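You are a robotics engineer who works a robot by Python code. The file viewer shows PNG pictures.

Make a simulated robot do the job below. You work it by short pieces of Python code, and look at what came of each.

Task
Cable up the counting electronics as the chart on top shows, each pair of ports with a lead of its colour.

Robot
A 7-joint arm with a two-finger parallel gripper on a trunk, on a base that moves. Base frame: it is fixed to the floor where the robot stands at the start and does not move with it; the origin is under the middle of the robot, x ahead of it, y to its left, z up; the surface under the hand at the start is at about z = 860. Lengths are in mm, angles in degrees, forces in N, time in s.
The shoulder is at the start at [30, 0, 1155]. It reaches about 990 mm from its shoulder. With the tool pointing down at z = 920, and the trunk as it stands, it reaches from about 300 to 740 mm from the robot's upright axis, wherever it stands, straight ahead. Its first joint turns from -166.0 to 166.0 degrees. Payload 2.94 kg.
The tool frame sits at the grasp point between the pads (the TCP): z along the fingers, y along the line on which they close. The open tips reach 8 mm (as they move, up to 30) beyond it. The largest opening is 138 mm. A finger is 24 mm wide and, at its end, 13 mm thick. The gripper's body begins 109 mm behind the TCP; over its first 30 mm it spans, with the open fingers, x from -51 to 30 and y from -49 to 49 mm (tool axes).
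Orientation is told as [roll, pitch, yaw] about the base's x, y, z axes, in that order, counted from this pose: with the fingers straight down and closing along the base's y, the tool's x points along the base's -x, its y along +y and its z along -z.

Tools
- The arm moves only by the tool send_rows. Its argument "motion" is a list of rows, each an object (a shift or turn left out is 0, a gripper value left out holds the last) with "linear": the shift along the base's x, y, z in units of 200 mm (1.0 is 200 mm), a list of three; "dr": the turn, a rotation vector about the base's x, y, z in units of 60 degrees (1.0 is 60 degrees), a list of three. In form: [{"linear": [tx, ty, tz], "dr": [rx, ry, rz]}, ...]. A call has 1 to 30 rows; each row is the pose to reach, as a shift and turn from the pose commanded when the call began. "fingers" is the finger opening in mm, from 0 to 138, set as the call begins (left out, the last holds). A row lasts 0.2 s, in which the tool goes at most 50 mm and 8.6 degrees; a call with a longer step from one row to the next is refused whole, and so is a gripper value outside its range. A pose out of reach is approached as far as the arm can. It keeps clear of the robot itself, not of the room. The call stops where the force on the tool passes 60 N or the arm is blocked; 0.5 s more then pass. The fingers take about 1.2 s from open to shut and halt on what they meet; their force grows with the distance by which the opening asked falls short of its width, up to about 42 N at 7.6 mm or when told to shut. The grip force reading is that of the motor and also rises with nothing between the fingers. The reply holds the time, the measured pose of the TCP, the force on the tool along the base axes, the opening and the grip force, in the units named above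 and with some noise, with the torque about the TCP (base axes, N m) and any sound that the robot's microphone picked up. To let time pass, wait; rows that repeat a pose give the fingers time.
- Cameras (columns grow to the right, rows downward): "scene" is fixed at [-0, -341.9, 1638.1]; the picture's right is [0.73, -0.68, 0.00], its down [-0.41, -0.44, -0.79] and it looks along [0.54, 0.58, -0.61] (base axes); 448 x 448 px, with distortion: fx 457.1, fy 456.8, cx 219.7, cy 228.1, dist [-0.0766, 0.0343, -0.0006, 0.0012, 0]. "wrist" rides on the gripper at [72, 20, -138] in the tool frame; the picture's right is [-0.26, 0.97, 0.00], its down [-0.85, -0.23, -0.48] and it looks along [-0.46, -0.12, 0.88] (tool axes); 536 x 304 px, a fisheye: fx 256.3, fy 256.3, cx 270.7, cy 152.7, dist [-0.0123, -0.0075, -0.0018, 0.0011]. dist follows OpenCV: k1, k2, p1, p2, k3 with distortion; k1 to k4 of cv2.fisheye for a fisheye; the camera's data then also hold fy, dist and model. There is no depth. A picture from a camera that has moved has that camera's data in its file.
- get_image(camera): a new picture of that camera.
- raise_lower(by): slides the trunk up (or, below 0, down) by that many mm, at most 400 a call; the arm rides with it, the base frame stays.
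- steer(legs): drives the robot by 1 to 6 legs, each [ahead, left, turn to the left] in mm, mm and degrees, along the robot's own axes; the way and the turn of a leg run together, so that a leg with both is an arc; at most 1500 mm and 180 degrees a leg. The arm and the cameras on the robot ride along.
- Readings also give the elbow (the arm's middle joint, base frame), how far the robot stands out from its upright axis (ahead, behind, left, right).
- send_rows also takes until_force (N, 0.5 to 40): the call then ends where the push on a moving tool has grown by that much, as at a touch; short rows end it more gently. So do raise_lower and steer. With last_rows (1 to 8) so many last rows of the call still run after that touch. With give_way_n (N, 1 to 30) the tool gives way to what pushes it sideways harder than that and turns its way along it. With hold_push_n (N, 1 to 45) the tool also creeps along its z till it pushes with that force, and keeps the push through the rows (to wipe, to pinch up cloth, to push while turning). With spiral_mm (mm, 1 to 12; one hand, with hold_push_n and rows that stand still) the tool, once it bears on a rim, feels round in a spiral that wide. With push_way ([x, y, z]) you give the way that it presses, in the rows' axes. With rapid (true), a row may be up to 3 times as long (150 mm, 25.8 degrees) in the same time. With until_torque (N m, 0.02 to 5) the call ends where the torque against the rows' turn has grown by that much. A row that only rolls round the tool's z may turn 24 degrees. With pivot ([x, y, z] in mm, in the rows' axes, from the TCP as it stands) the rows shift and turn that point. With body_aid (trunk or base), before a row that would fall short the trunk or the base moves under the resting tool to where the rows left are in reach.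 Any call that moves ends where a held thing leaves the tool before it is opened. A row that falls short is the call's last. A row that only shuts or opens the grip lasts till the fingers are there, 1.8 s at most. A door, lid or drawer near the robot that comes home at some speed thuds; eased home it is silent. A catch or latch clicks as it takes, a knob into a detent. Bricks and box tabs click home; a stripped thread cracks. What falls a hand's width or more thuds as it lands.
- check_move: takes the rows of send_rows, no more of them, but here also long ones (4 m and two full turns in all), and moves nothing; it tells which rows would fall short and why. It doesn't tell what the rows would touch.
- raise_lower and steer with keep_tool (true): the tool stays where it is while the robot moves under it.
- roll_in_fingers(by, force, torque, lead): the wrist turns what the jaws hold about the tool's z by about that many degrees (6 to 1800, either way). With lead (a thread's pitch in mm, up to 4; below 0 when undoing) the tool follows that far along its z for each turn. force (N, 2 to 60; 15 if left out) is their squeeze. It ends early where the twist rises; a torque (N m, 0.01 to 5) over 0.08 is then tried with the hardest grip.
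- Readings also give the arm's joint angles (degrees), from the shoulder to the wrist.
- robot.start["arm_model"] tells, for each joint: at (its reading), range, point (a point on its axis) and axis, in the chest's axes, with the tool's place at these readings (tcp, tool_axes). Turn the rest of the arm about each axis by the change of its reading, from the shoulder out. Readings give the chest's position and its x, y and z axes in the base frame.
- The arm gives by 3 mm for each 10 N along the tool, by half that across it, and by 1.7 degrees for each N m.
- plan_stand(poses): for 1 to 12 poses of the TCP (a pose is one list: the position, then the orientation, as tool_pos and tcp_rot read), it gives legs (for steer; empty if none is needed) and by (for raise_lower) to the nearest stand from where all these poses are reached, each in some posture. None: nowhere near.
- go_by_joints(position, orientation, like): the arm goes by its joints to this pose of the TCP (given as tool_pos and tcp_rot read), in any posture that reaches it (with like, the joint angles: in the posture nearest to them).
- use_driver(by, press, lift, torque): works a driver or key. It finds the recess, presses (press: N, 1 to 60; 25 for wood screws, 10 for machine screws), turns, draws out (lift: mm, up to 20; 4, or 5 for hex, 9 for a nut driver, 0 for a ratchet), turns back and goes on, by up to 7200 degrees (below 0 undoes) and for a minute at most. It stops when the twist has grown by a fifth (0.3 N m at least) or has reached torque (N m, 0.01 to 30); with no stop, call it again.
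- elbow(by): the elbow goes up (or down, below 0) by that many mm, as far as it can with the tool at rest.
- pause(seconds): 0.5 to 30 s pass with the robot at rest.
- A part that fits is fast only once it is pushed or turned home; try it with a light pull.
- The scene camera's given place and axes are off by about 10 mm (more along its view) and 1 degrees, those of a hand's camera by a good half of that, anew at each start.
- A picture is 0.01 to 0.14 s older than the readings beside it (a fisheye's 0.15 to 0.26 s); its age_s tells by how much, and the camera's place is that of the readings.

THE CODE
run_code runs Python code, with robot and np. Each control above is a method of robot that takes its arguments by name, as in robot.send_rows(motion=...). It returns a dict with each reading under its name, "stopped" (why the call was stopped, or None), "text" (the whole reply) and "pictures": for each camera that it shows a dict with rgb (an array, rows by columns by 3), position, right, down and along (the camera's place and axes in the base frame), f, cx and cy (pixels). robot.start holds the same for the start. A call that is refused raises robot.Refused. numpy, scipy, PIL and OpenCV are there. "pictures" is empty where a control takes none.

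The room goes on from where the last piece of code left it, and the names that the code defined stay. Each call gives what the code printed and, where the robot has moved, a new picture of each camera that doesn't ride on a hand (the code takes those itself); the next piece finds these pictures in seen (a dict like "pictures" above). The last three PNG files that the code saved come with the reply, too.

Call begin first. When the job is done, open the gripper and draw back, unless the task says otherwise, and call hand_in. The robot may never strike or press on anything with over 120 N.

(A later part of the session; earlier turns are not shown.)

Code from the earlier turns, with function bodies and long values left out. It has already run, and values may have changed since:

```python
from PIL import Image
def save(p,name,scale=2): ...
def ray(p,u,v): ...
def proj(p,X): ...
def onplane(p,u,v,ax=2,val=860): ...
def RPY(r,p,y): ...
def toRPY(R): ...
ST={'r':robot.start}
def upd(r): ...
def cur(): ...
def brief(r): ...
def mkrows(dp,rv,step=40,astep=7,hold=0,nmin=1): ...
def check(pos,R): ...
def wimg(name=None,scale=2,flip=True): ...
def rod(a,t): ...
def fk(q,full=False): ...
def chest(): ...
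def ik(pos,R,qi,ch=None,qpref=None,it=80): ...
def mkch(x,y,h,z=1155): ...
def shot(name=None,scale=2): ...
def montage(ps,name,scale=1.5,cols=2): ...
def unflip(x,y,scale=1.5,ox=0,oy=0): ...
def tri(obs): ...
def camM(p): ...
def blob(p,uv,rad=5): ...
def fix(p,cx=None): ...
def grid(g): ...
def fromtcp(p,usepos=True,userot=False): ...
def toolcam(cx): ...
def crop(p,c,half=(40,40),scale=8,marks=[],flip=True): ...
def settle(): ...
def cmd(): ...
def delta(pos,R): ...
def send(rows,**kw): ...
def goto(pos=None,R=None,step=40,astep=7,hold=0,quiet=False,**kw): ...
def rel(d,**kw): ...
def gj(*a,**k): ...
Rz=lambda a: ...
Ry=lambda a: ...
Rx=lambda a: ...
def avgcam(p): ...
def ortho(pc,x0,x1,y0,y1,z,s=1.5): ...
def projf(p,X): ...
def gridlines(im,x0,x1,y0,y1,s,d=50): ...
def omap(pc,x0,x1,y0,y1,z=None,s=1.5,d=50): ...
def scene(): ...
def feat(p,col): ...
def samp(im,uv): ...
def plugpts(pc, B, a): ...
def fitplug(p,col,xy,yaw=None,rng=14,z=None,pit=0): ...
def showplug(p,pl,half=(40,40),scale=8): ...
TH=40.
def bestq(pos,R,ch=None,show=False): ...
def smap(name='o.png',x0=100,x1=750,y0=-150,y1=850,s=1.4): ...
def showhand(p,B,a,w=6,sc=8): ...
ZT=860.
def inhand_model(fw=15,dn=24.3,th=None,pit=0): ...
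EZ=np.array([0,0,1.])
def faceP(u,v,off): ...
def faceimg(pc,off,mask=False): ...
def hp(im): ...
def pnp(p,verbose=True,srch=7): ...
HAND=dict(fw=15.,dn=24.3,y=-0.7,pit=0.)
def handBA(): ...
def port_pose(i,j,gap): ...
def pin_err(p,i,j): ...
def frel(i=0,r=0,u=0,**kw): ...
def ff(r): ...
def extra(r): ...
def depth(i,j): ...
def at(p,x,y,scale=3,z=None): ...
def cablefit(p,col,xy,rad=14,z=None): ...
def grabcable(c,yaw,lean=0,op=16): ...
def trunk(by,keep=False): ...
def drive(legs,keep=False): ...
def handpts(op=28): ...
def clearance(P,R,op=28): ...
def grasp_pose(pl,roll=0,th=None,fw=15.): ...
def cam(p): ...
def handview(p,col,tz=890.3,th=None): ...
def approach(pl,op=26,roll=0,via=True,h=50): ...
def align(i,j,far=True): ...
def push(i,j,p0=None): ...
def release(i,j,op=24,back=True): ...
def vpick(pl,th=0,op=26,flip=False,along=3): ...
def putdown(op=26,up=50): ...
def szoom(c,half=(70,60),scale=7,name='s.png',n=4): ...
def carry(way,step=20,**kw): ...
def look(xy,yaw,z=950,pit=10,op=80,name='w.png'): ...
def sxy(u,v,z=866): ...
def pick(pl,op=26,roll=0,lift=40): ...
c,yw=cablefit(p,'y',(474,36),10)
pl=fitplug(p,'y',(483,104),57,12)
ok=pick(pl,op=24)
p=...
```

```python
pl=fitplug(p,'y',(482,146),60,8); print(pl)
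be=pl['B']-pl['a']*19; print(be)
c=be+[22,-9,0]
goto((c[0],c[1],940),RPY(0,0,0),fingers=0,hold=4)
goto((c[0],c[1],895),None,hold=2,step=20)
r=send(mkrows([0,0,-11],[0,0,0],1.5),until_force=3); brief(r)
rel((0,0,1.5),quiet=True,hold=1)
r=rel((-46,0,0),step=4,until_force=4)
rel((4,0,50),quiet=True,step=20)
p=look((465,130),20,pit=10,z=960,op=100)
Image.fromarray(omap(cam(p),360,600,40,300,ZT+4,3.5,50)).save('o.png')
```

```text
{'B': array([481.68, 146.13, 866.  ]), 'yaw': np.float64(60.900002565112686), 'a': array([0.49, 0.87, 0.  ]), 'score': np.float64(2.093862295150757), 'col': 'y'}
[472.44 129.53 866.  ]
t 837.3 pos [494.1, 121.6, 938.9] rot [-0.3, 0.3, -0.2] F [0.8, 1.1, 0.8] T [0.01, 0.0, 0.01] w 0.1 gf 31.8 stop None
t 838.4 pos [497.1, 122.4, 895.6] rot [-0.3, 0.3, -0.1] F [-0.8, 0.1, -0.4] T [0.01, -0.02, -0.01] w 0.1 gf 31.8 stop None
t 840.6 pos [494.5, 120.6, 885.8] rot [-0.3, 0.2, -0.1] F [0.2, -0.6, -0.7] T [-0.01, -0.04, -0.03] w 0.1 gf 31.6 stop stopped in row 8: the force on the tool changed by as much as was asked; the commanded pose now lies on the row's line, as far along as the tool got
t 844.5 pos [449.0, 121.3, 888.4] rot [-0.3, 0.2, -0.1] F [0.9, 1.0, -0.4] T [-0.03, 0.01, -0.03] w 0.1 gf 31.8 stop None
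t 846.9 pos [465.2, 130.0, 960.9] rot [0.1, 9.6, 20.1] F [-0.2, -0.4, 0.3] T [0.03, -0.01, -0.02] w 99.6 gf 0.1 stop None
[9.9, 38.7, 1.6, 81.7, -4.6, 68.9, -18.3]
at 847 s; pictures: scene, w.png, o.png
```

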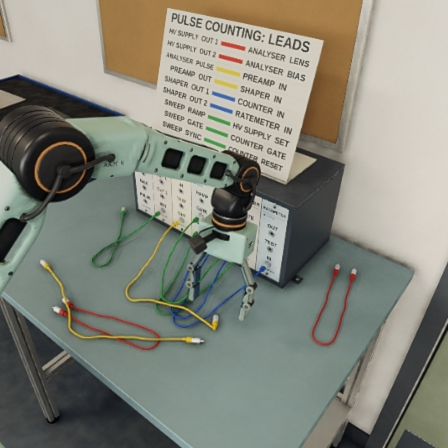

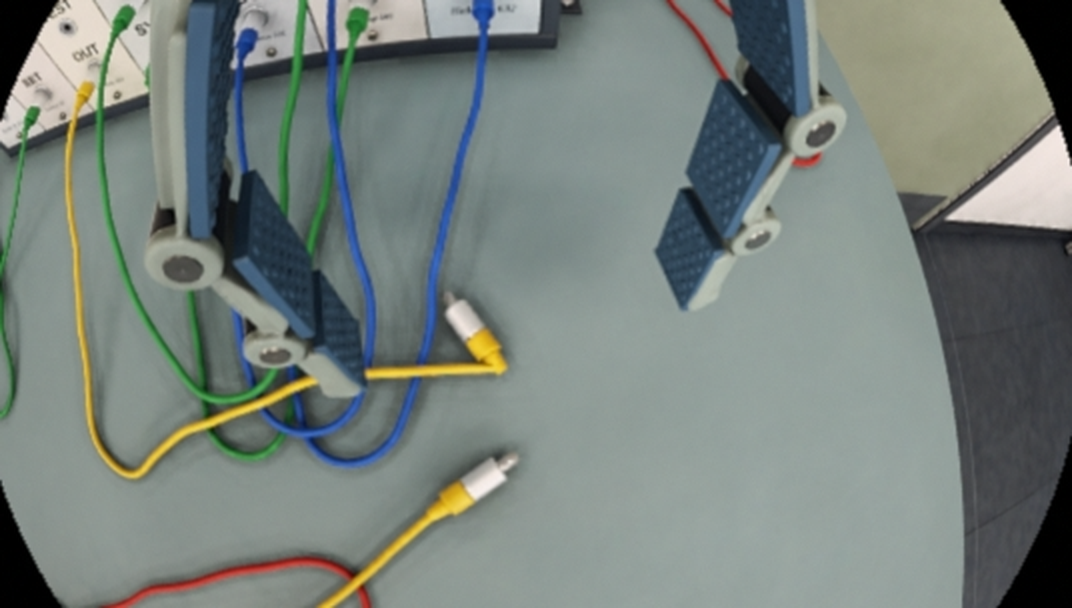

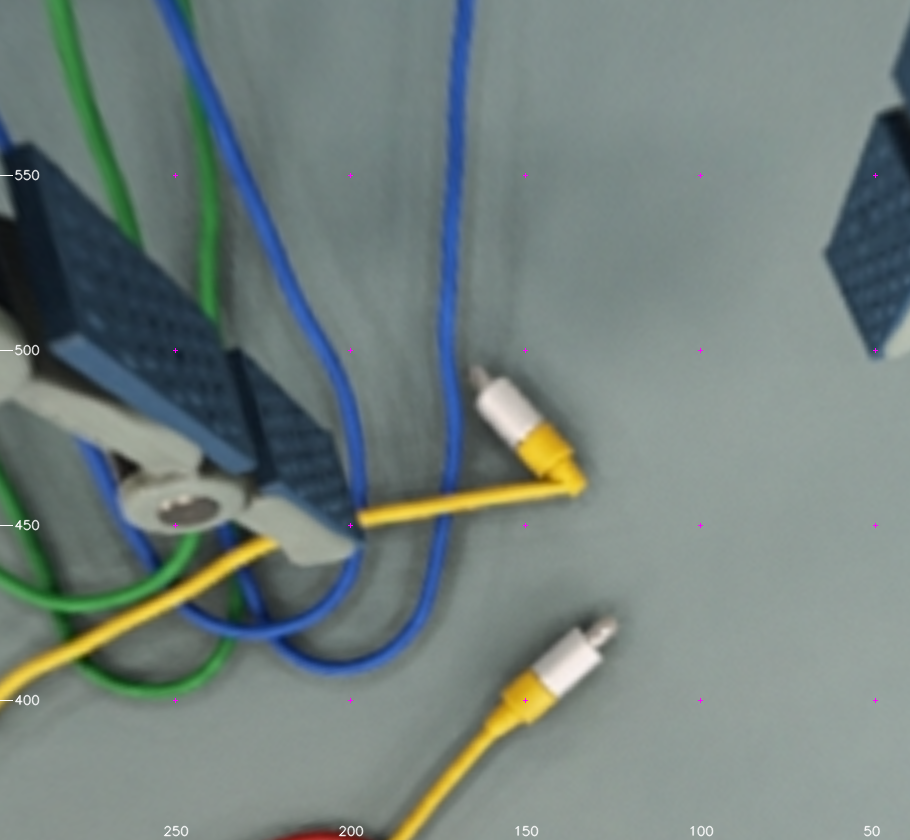

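```python
pl=fitplug(p,'y',(477,149),42,8); print(pl)
P,R=grasp_pose(pl,fw=0.5); left=np.cross(EZ,pl['a']); P=P-left*2
goto(P+[0,0,50],R,fingers=20); goto(P+[0,0,9],R,hold=2,step=20)
r=send(mkrows([0,0,-14],[0,0,0],1.5),until_force=3); brief(r)
pb=shot()
Image.fromarray(crop(pb,(268,135),(70,60),6)).save('a.png')
```

```text
{'B': array([474.63, 148.22, 866.  ]), 'yaw': np.float64(41.924761962796254), 'a': array([0.74, 0.67, 0.  ]), 'score': np.float64(2.185856580734253), 'col': 'y'}
t 849.6 pos [474.6, 145.9, 943.2] rot [0.2, -40.4, 42.0] F [0.0, -0.3, 0.0] T [0.03, -0.02, -0.02] w 19.7 gf 0.1 stop None
t 850.6 pos [476.9, 145.4, 898.7] rot [0.2, -40.5, 42.0] F [0.1, -0.6, 0.4] T [-0.02, -0.01, -0.01] w 19.7 gf 0.0 stop None
t 852.9 pos [476.2, 146.1, 890.4] rot [0.3, -40.4, 41.9] F [0.3, -0.6, 0.6] T [0.02, 0.04, 0.01] w 19.7 gf 0.0 stop stopped in row 9: the force on the tool changed by as much as was asked; the commanded pose now lies on the row's line, as far along as the tool got
at 853 s; pictures: scene, a.png
```

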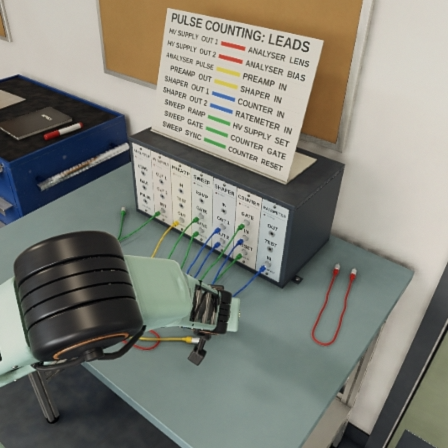

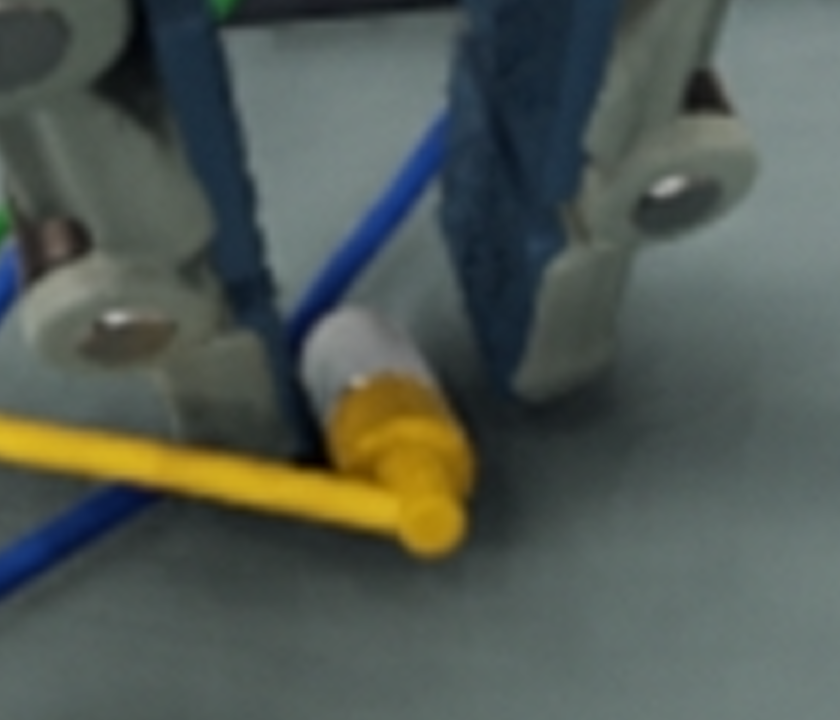

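```python
r=send([{'linear':[0,0,0]}],fingers=0); brief(r)
assert 10.5<r['gripper_width']<13.5
rel((0,-10,25),quiet=True,step=10)
goto((488,95,925),RPY(0,-TH,-30),step=15)
putdown()
p=look((485,100),-10,pit=10,z=955,op=100)
pl=fitplug(p,'y',(488,95),None,22); print(pl)
```

```text
t 854.8 pos [476.1, 146.1, 890.4] rot [0.3, -40.4, 41.9] F [-0.1, 0.3, -0.5] T [-0.03, 0.0, -0.01] w 11.9 gf 41.6 stop None
t 858.4 pos [486.9, 94.6, 923.7] rot [0.1, -40.0, -30.1] F [0.2, 0.1, -0.4] T [0.04, 0.01, 0.01] w 11.9 gf 41.7 stop None
t 868.8 pos [484.0, 100.2, 954.2] rot [-0.1, 10.1, -10.0] F [1.0, 0.6, 0.2] T [-0.03, 0.0, 0.0] w 100.4 gf 0.1 stop None
[47.1, 59.7, 63.6, 75.1, 132.8, -84.5, -146.5]
{'B': array([487.31,  95.34, 866.  ]), 'yaw': np.float64(-30.733623192662094), 'a': array([ 0.86, -0.51,  0.  ]), 'score': np.float64(2.172642707824707), 'col': 'y'}
at 869 s; pictures: scene, w.png
```

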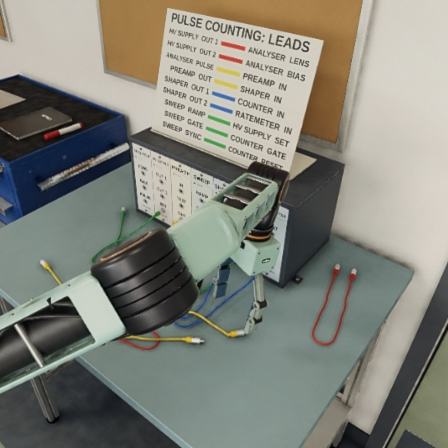

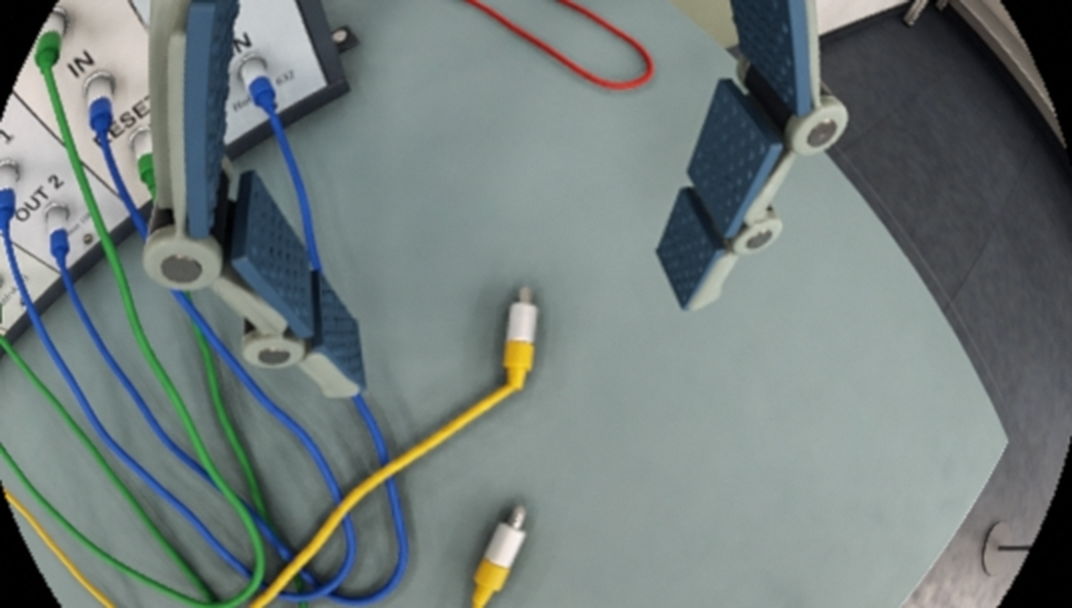

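```python
goto((400,70,1130),RPY(0,-20,-10),fingers=26)
gj((400,70,1130),RPY(0,-20,-10))
ok=pick(pl)
if ok:
    carry([((490,130,1050),-10),((500,280,1090),9),((550,290,1050),9)])
    p=shot('w.png',2)
```

```text
t 870.8 pos [402.2, 70.5, 1127.2] rot [-0.2, -20.2, -10.0] F [0.4, -0.1, -0.2] T [0.02, 0.07, 0.0] w 26.1 gf 0.2 stop None
like [ 17.84   0.19  -0.49 110.44   0.01  49.33  -0.  ] err 0.0
Traceback (most recent call last):
  File "code89", line 3, in <module>
    gj((400,70,1130),RPY(0,-20,-10))
    ~~^^^^^^^^^^^^^^^^^^^^^^^^^^^^^^
  File "code14", line 33, in gj
    ST['cmd']=None; return _gj(*a,**k)
                           ~~~^^^^^^^^
  File "code7", line 12, in gj
    r=upd(robot.go_by_joints(position=[float(x) for x in pos],orientation=[float(x) for x in toRPY(R)],like=[float(x) for x in like]))
          ~~~~~~~~~~~~~~~~~~^^^^^^^^^^^^^^^^^^^^^^^^^^^^^^^^^^^^^^^^^^^^^^^^^^^^^^^^^^^^^^^^^^^^^^^^^^^^^^^^^^^^^^^^^^^^^^^^^^^^^^^^^
Refused: it found no way there; nothing moved
at 871 s; pictures: scene
```

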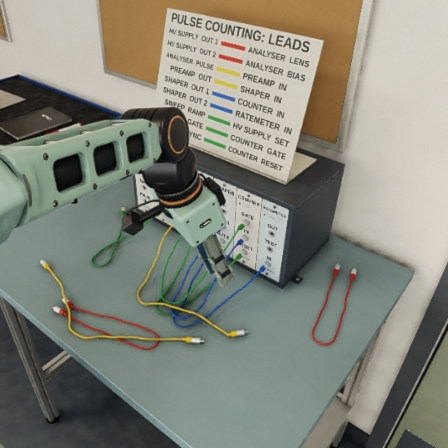

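```python
print(ST['r']['joint angles'])
for pit in(-45,-50,-55,-60): print(pit,bestq(np.array([500,70,1080]),RPY(0,pit,-10))[1])
r=goto((500,70,1080),RPY(0,-52,-10)); print(r['joint angles'])
gj((500,70,1080),RPY(0,-52,-10))
```

```text
[95.9, 30.5, 100.5, 110.5, 137.0, -60.8, -143.6]
-45 [ 16.58   7.86   0.97 121.72 -20.39   5.77  22.13]
-50 [ 13.63   7.39  -2.04 125.84  30.21  -3.74 -28.23]
-55 [ 27.24   7.72  12.48 129.62  17.38 -12.8  -16.34]
-60 [ 43.08   9.56  29.5  133.    16.28 -22.48 -16.97]
t 872.8 pos [501.3, 71.1, 1080.9] rot [-0.2, -52.0, -9.5] F [-0.7, -0.3, -0.2] T [0.03, 0.01, 0.04] w 26.1 gf 0.1 stop None
[72.3, 14.8, 62.6, 127.0, 62.2, -15.8, -67.4]
like [  0.73   7.75 -15.61 127.26   3.56  -6.69  -0.6 ] err 0.0
t 875.7 pos [500.1, 71.7, 1079.6] rot [0.2, -52.1, -10.1] F [-0.8, 0.8, -0.2] T [-0.02, 0.03, 0.01] w 26.1 gf 0.1 stop None
q [2.7, 7.6, -13.4, 127.3, 5.9, -6.7, -3.0]
at 876 s; pictures: scene
```

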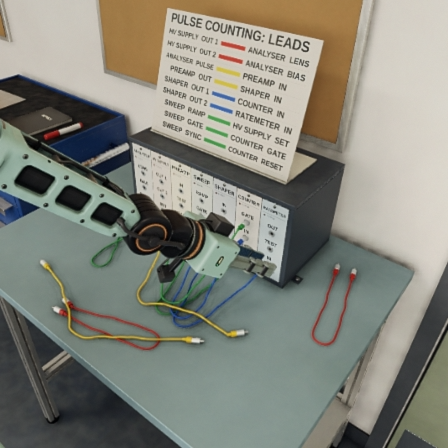

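```python
goto((490,90,1020),RPY(0,-35,-20))
ok=pick(pl)
if ok:
    carry([((490,130,1050),-10),((500,280,1090),9),((550,290,1050),9)])
    p=shot('w.png',2)
```

```text
t 877.3 pos [489.5, 89.4, 1019.9] rot [0.0, -34.9, -20.2] F [0.7, 0.1, 0.0] T [0.02, -0.02, -0.01] w 26.1 gf 0.1 stop None
grasp [474.42 103.   890.3 ] yaw -31 clear 154.0
t 878.4 pos [473.5, 103.9, 942.2] rot [0.0, -40.1, -30.9] F [-0.5, -0.6, 0.1] T [-0.01, -0.01, 0.03] w 26.1 gf 0.1 stop None
[-40.7, 34.0, -50.4, 124.9, 31.4, -0.2, 10.8]
touch z 890.5 in hand [18.61  0.1 ] -0.5 2.05
touch z 891.1 in hand [16.96  0.71] 0.4 2.07
width 12.1 closed [14.95 -1.03] -0.0 lifted [14.42 -0.77] -0.8
(490, 130, 1050) -10 [-33.7, 14.0, -45.3, 121.5, 17.2, 9.5, -4.9] [0.2, 0.1, 0.4]
(500, 280, 1090) 9 [-39.9, 12.0, -37.4, 114.5, 14.5, 16.6, -7.7] [0.1, 0.9, -0.2]
(550, 290, 1050) 9 [-27.4, 21.6, -26.0, 107.5, 24.6, 14.0, -16.3] [0.2, -0.6, 0.1]
at 894 s; pictures: scene, a.png, w.png
```

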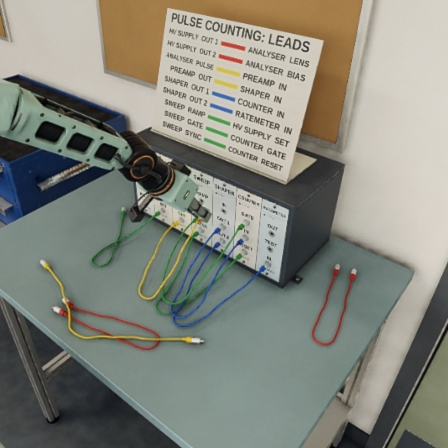

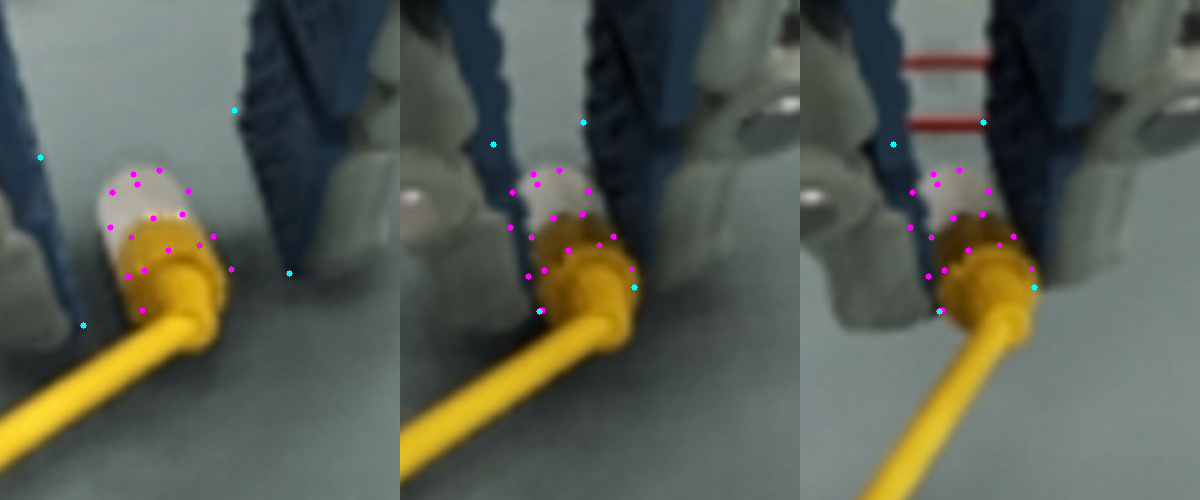

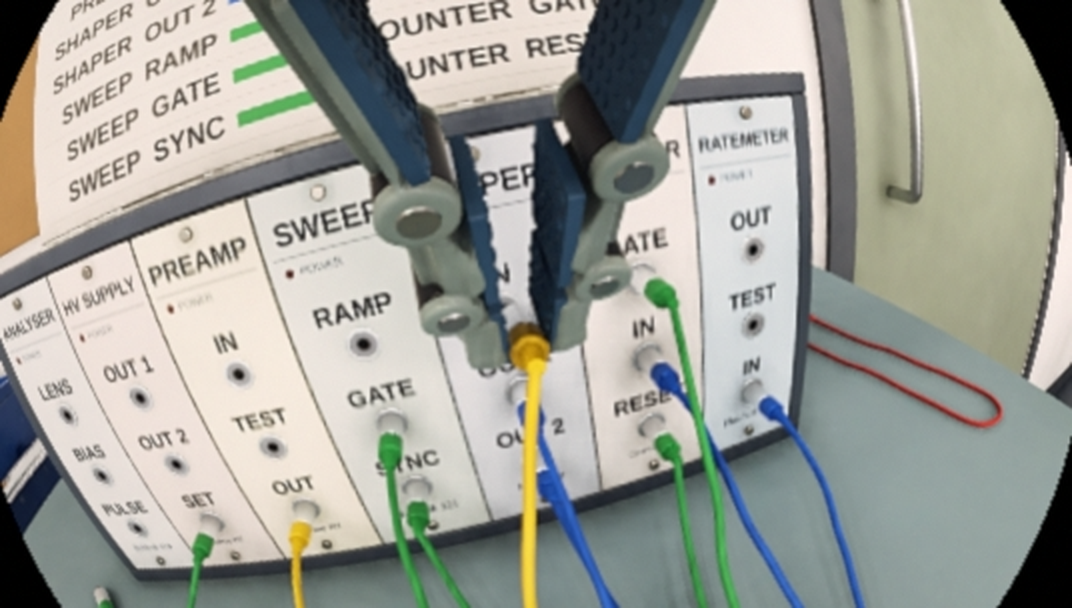

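```python
HAND['fw']=16.
p=align(4,0)
if push(4,0,p):
    release(4,0)
    goto((470,290,1110),RPY(0,-20,9))
    drive([[0,250,0]])
    gj((470,550,1040),RPY(0,0,20))
    p=look((490,570),20,pit=5,z=985,op=100)
    Image.fromarray(omap(cam(p),340,640,420,720,ZT+4,3.2,50)).save('o.png')
```

```text
t 895.3 pos [571.8, 293.3, 1029.6] rot [0.1, -39.9, 9.3] F [-0.3, 0.1, 0.5] T [-0.01, 0.0, 0.02] w 12.1 gf 41.8 stop None
[-23.2, 25.9, -22.1, 104.2, 26.7, 12.8, -18.3]
pnp n 39 rms 0.11 tcp [ 571.11  293.05 1029.13] read [ 571.8  293.3 1029.5] rpy [ -0.02 -39.83   9.15]
pin rel port (in, right, up) [-25.04  -1.9   -1.33]
pnp n 36 rms 0.13 tcp [ 591.81  292.15 1030.63] read [ 591.2  292.6 1030.6] rpy [ -0.02 -39.82   9.15]
pin rel port (in, right, up) [-4.75  2.3   0.17]
stage1 [-3.5   0.41  1.93] 4.8 []
stage2 [-4.32  0.27  0.51] 11.82 ['heard: snap', "stopped in row 11: the force on the tool changed by as much as was asked; the commanded pose now lies on the row's line, as far along as the tool got"] []
pull test [ 2.73 -0.77 -2.46] 11.86 []
t 910.3 pos [472.0, 290.9, 1111.9] rot [0.0, -20.2, 9.3] F [0.2, -1.1, -0.3] T [0.04, 0.04, 0.07] w 23.7 gf 0.0 stop None
t 913.2 pos [435.1, 539.7, 1112.2] rot [0.2, -20.1, 9.3] F [-0.6, -0.5, -0.2] T [0.0, -0.01, -0.04] w 23.7 gf 0.1 stop None
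[-131.9, 392.5, 8.2] [-127.1, 392.5, 1117.2]
like [-6.17 36.93  0.85 70.54 -0.55 72.53 -4.56] err 0.0
t 914.7 pos [470.3, 550.2, 1039.4] rot [0.3, -0.1, 20.1] F [1.0, -0.3, 0.4] T [0.0, 0.02, 0.02] w 23.7 gf 0.1 stop None
q [-6.1, 37.0, 0.6, 70.3, -0.2, 72.8, -4.9]
t 916.6 pos [491.6, 570.9, 982.3] rot [-0.2, 5.1, 20.0] F [-0.5, 0.3, -1.5] T [0.03, 0.03, -0.02] w 99.1 gf 0.1 stop None
[-7.9, 49.2, 0.3, 58.2, -0.8, 77.8, -3.2]
at 917 s; pictures: scene, b.png, w.png, o.png
```

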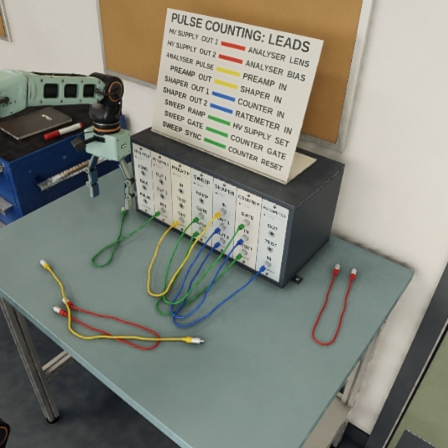

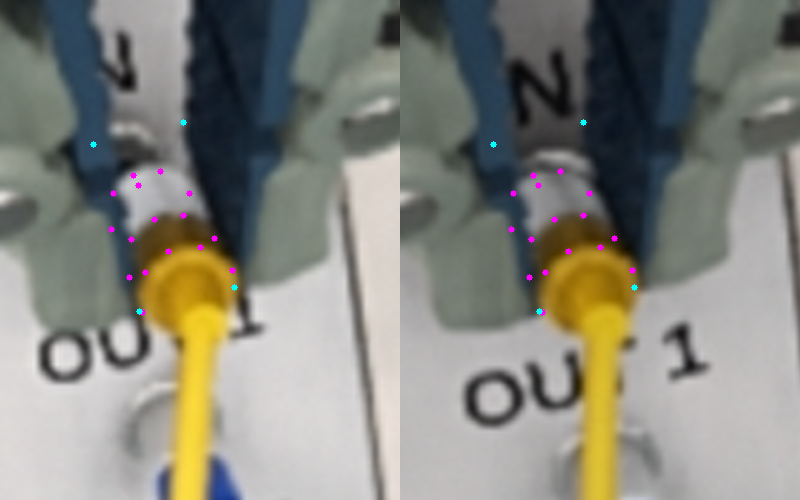

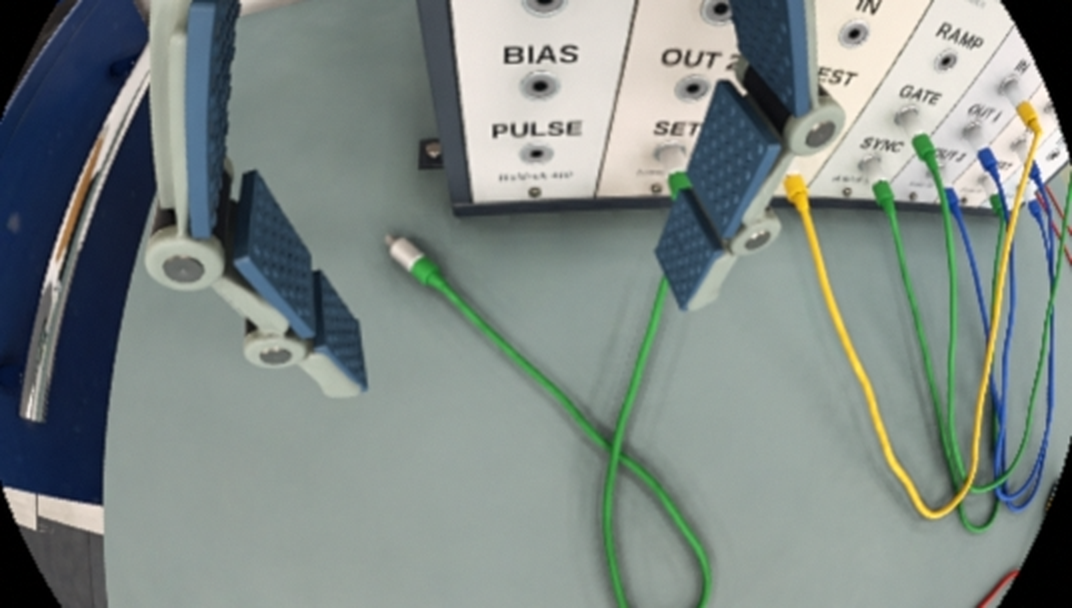

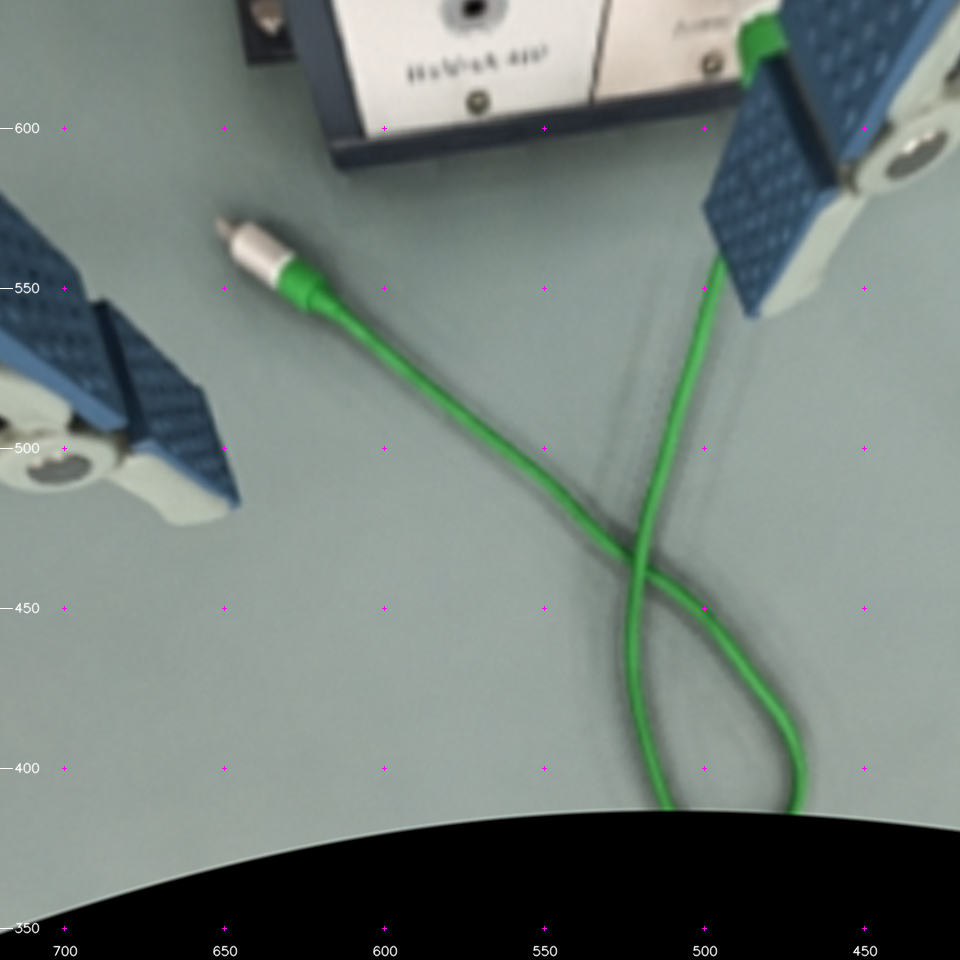

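```python
pl=fitplug(p,'g',(555,630),52,8); print(pl, clearance(*grasp_pose(pl),24).min())
goto((500,620,970),RPY(0,-25,50),fingers=24)
ok=pick(pl,op=24)
if ok:
    carry([((480,650,1080),40),((450,640,1240),20)],step=12,until_force=3)
    szoom((130,190),(110,110),4,n=1)
```

```text
{'B': array([553.32, 629.77, 866.  ]), 'yaw': np.float64(53.711040931023206), 'a': array([0.59, 0.81, 0.  ]), 'score': np.float64(2.097885847091675), 'col': 'g'} 6.0
t 919.0 pos [498.1, 620.8, 969.6] rot [-0.5, -25.0, 49.9] F [0.1, -0.2, 0.0] T [-0.02, 0.03, 0.0] w 24.3 gf 0.4 stop None
grasp [544.44 617.68 890.3 ] yaw 54 clear 6.0
t 920.2 pos [544.1, 617.4, 940.4] rot [-0.1, -39.9, 53.6] F [0.0, 0.8, 0.2] T [-0.02, 0.02, -0.01] w 24.3 gf 0.1 stop None
[23.8, 47.1, 34.8, 91.0, 13.3, 20.2, -61.2]
touch z 889.8 in hand [15.42 -0.29] -1.9 1.95
width 12.0 closed [14.98 -0.41] -8.6 lifted [11.73 -1.26] -6.5
(480, 650, 1080) 40 [11.5, 20.6, 24.9, 103.5, 15.8, 20.8, -35.2] [-1.2, -0.4, -0.1]
(450, 640, 1240) 20 [-6.7, 6.2, 11.1, 93.4, -7.5, 40.8, 9.7] [-0.2, -0.9, -0.3]
at 941 s; pictures: scene, a.png, s.png
```

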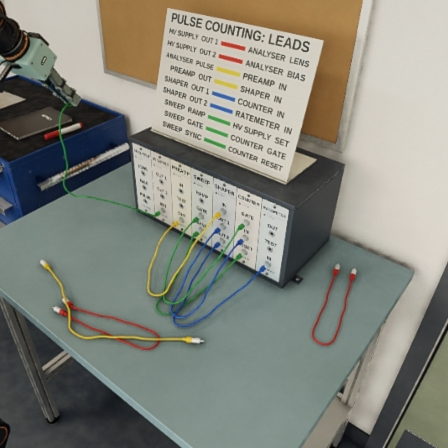

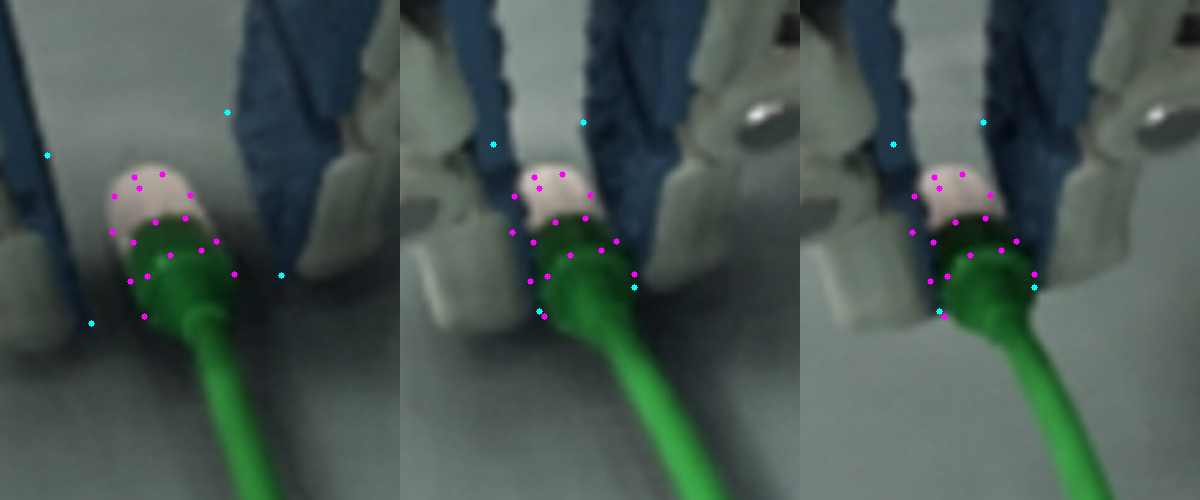

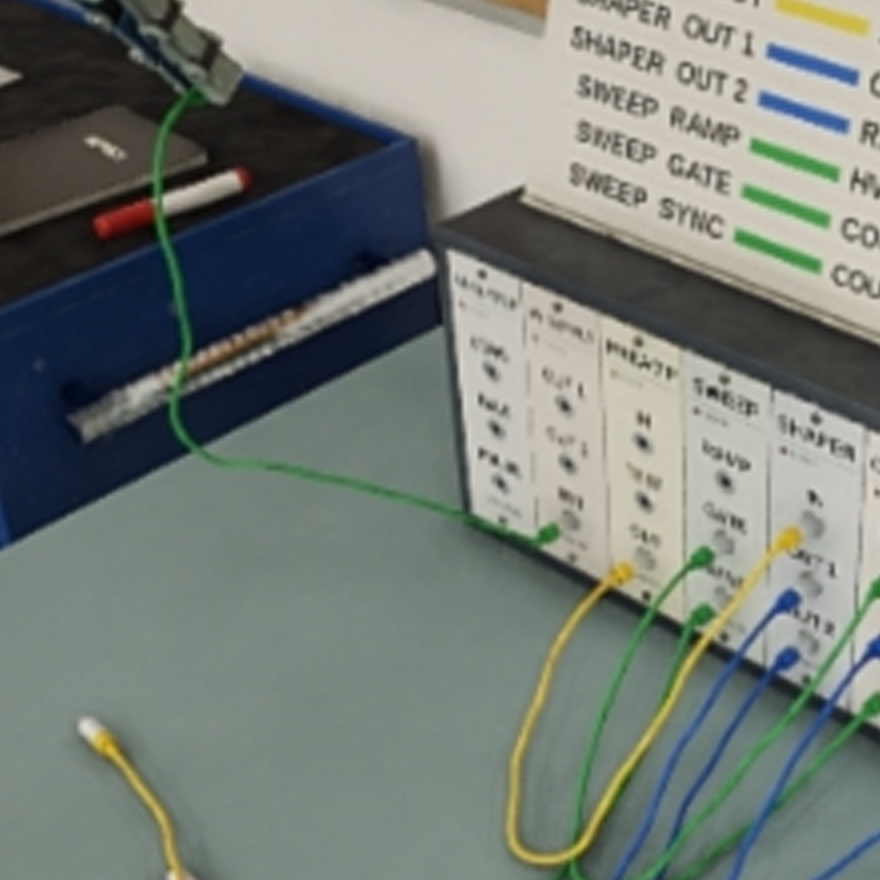

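```python
carry([((460,420,1240),9),((510,340,1130),9),((545,357,1050),9)],step=15)
szoom((170,240),(100,100),4.5,n=1)
p=shot('w.png',2)
```

```text
(460, 420, 1240) 9 [8.3, -0.1, -1.3, 100.1, 10.0, 40.9, -15.5] [0.3, -0.4, -1.1]
(510, 340, 1130) 9 [17.9, 12.9, -2.0, 102.8, 28.2, 29.1, -40.8] [0.5, -0.6, -0.7]
(545, 357, 1050) 9 [18.8, 23.1, 2.5, 102.6, 33.1, 18.6, -45.6] [-1.4, 0.0, 0.1]
at 950 s; pictures: scene, s.png, w.png
```

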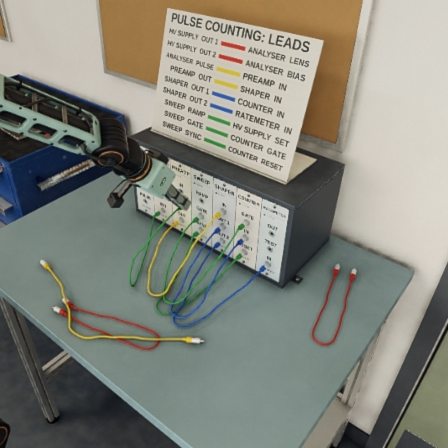

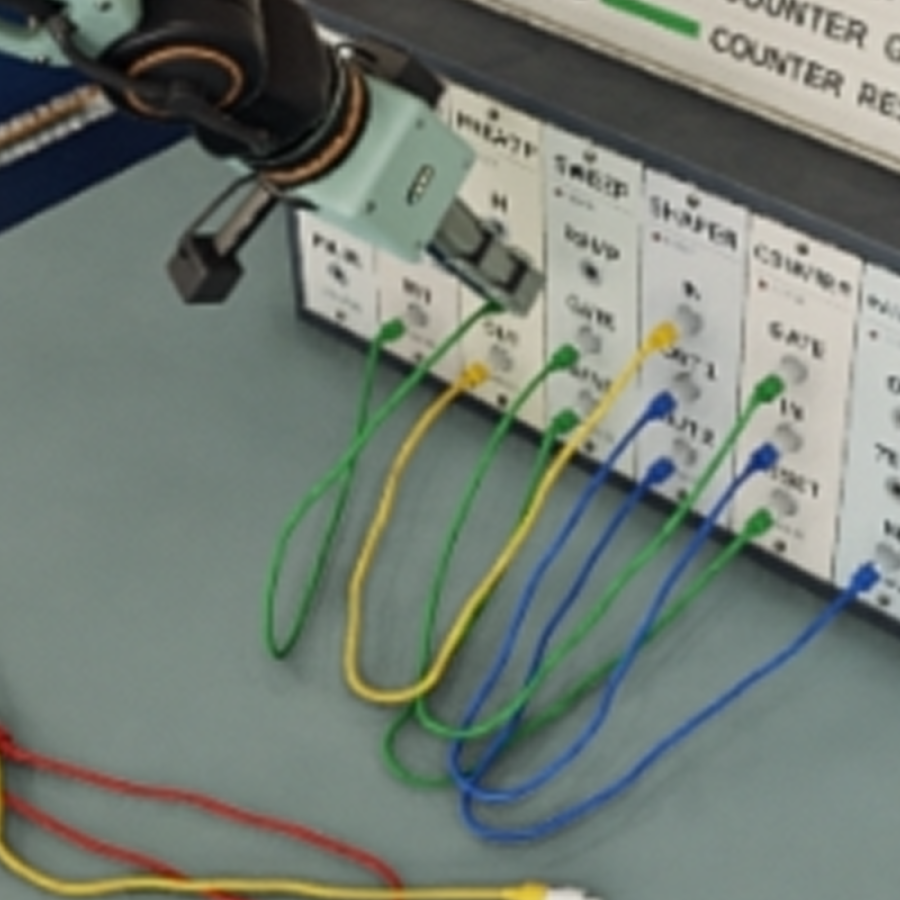

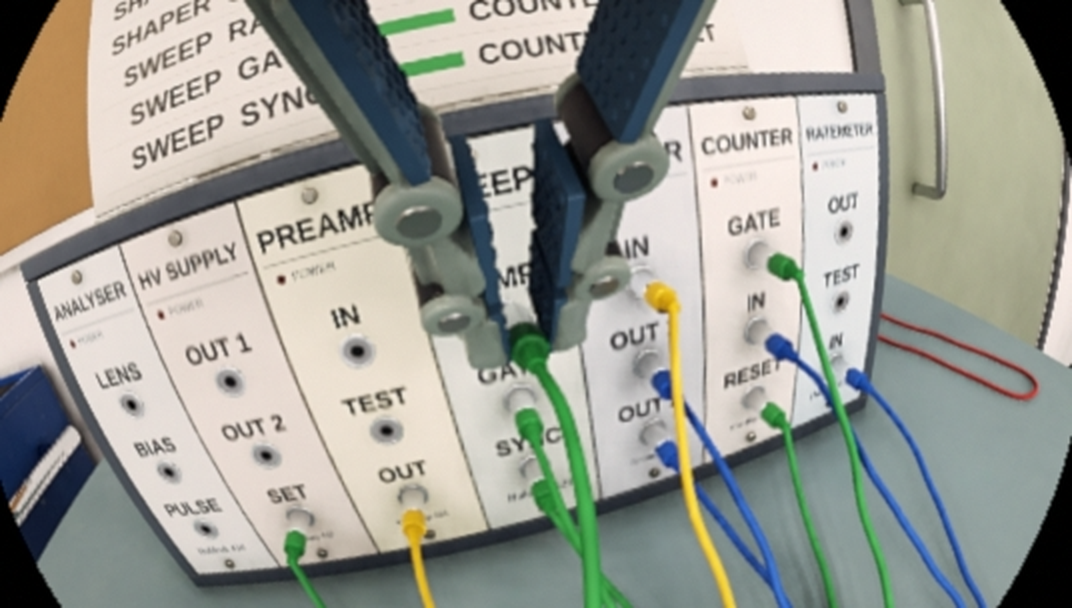

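```python
HAND['fw']=15.5
p=align(3,0)
if push(3,0,p):
    release(3,0)
    goto((420,420,1100),RPY(0,-15,20))
    gj((300,480,1000),RPY(0,5,60))
    p=look((275,480),60,pit=10,z=960,op=138)
    Image.fromarray(omap(cam(p),160,420,250,650,ZT+4,3,50)).save('o.png')
```

```text
t 950.4 pos [560.9, 357.1, 1029.3] rot [0.1, -39.8, 9.0] F [-0.2, 0.7, 0.2] T [0.01, -0.02, 0.01] w 12.0 gf 41.5 stop None
[19.1, 26.7, 3.5, 100.5, 33.5, 17.0, -46.2]
pnp n 39 rms 0.09 tcp [ 561.1   357.06 1029.74] read [ 561.   357.  1029.2] rpy [ -0.09 -39.87   9.03]
pin rel port (in, right, up) [-25.17   1.7   -0.68]
pnp n 42 rms 0.12 tcp [ 579.65  361.55 1029.51] read [ 580.1  361.2 1029.1] rpy [ -0.1  -39.93   9.04]
pin rel port (in, right, up) [-6.12  0.23 -0.88]
stage1 [-5.11  0.07 -0.29] 5.19 []
stage2 [-3.83  1.32 -1.53] 10.87 ['heard: snap', "stopped in row 11: the force on the tool changed by as much as was asked; the commanded pose now lies on the row's line, as far along as the tool got"] []
pull test [ 1.92  1.69 -2.75] 10.88 []
t 965.5 pos [423.8, 419.9, 1102.5] rot [0.1, -15.1, 20.0] F [0.5, 0.8, 0.5] T [0.01, -0.03, -0.03] w 24.8 gf 0.1 stop None
like [-12.01  14.93  -7.5  112.68  -2.09  55.94 -45.66] err 0.0
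t 966.7 pos [298.5, 479.7, 1000.0] rot [-0.2, 5.2, 60.0] F [-0.7, 0.3, 0.3] T [-0.04, -0.01, 0.01] w 24.8 gf 0.0 stop None
q [-10.2, 14.6, -5.0, 113.0, -3.1, 55.9, -44.5]
t 968.3 pos [276.2, 480.4, 957.5] rot [0.0, 9.8, 60.4] F [-0.6, 0.3, -0.5] T [0.01, -0.02, 0.01] w 137.9 gf 0.1 stop None
[-13.0, 17.9, -4.9, 117.1, -6.7, 52.2, -39.2]
at 969 s; pictures: scene, b.png, w.png, o.png
```

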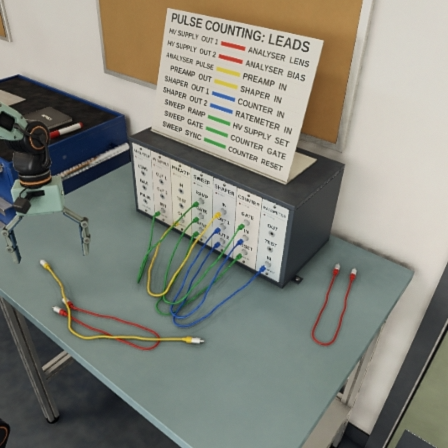

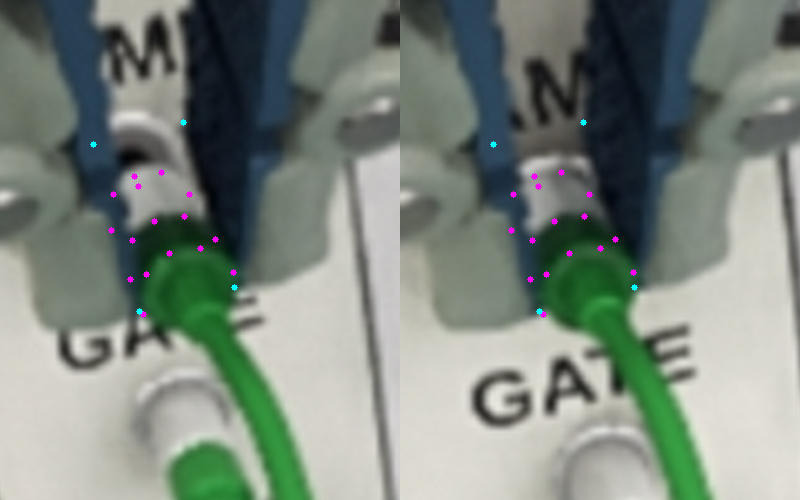

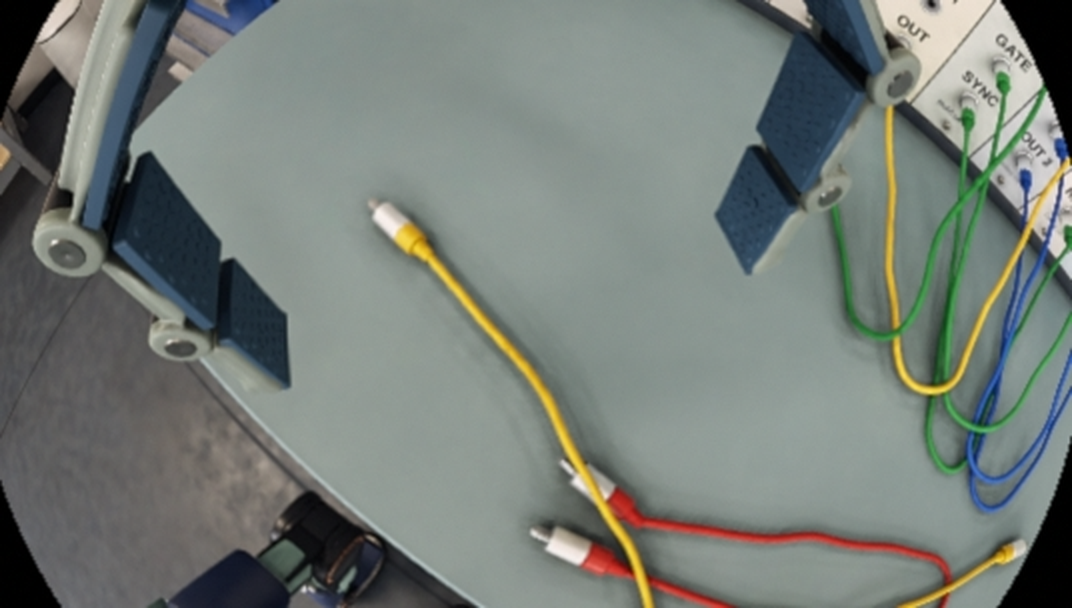

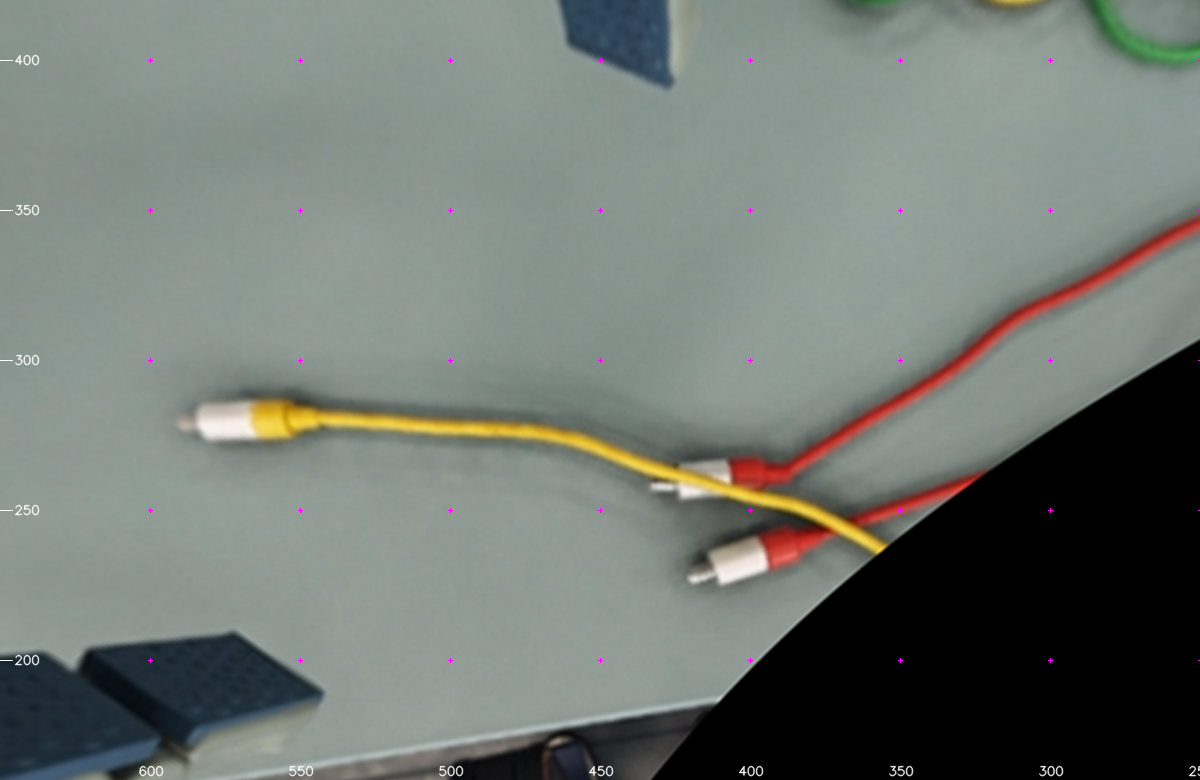

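```python
p=look((280,560),70,pit=10,z=950,op=80)
pl=fitplug(p,'y',(280,565),92,10); print(pl); assert pl['score']>1.8
ok=pick(pl)
if ok:
    carry([((290,620,1050),70),((290,720,1120),50)],step=12,until_force=3)
    szoom((120,290),(120,100),4,name='s0.png',n=1)
```

```text
t 969.9 pos [281.0, 563.2, 951.7] rot [-0.1, 10.1, 69.9] F [0.9, 0.3, 0.7] T [0.0, 0.0, -0.03] w 80.3 gf 0.1 stop None
[-19.5, 22.6, -0.2, 111.1, -8.3, 54.0, -36.8]
{'B': array([280.54, 563.47, 866.  ]), 'yaw': np.float64(91.97086276426455), 'a': array([-0.03,  1.  ,  0.  ]), 'score': np.float64(2.1233134269714355), 'col': 'y'}
grasp [281.06 548.48 890.3 ] yaw 92 clear 258.0
t 972.5 pos [283.2, 549.2, 941.3] rot [0.0, -40.1, 92.0] F [-0.5, 0.3, 0.5] T [0.0, -0.02, 0.01] w 26.3 gf 0.1 stop None
[27.8, 25.2, 18.0, 124.8, 47.9, 46.2, -133.5]
touch z 891.3 in hand [16.02  1.29] 0.9 1.95
width 12.1 closed [15.1 -0.4] -8.5 lifted [14.24 -0.66] -0.7
(290, 620, 1050) 70 [21.7, 3.7, 23.6, 130.4, 58.1, 39.4, -104.5] [1.2, -0.7, -0.5]
t 991.2 pos [289.4, 695.5, 1101.3] rot [-0.1, -40.3, 55.0] F [0.1, -0.4, -0.6] T [0.03, 0.03, 0.0] w 12.1 gf 41.8 stop stopped in row 9: the arm was blocked (arm near the robot's body); the commanded pose is now the measured one
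(290, 720, 1120) 50 [1.0, -3.1, 20.0, 127.2, 45.8, 25.8, -63.8] [0.1, -0.4, -0.6]
Traceback (most recent call last):
  File "code96", line 6, in <module>
    carry([((290,620,1050),70),((290,720,1120),50)],step=12,until_force=3)
    ~~~~~^^^^^^^^^^^^^^^^^^^^^^^^^^^^^^^^^^^^^^^^^^^^^^^^^^^^^^^^^^^^^^^^^
  File "code62", line 6, in carry
    assert not r['stopped']
           ^^^^^^^^^^^^^^^^
AssertionError
at 991 s; pictures: scene, w.png, a.png
```

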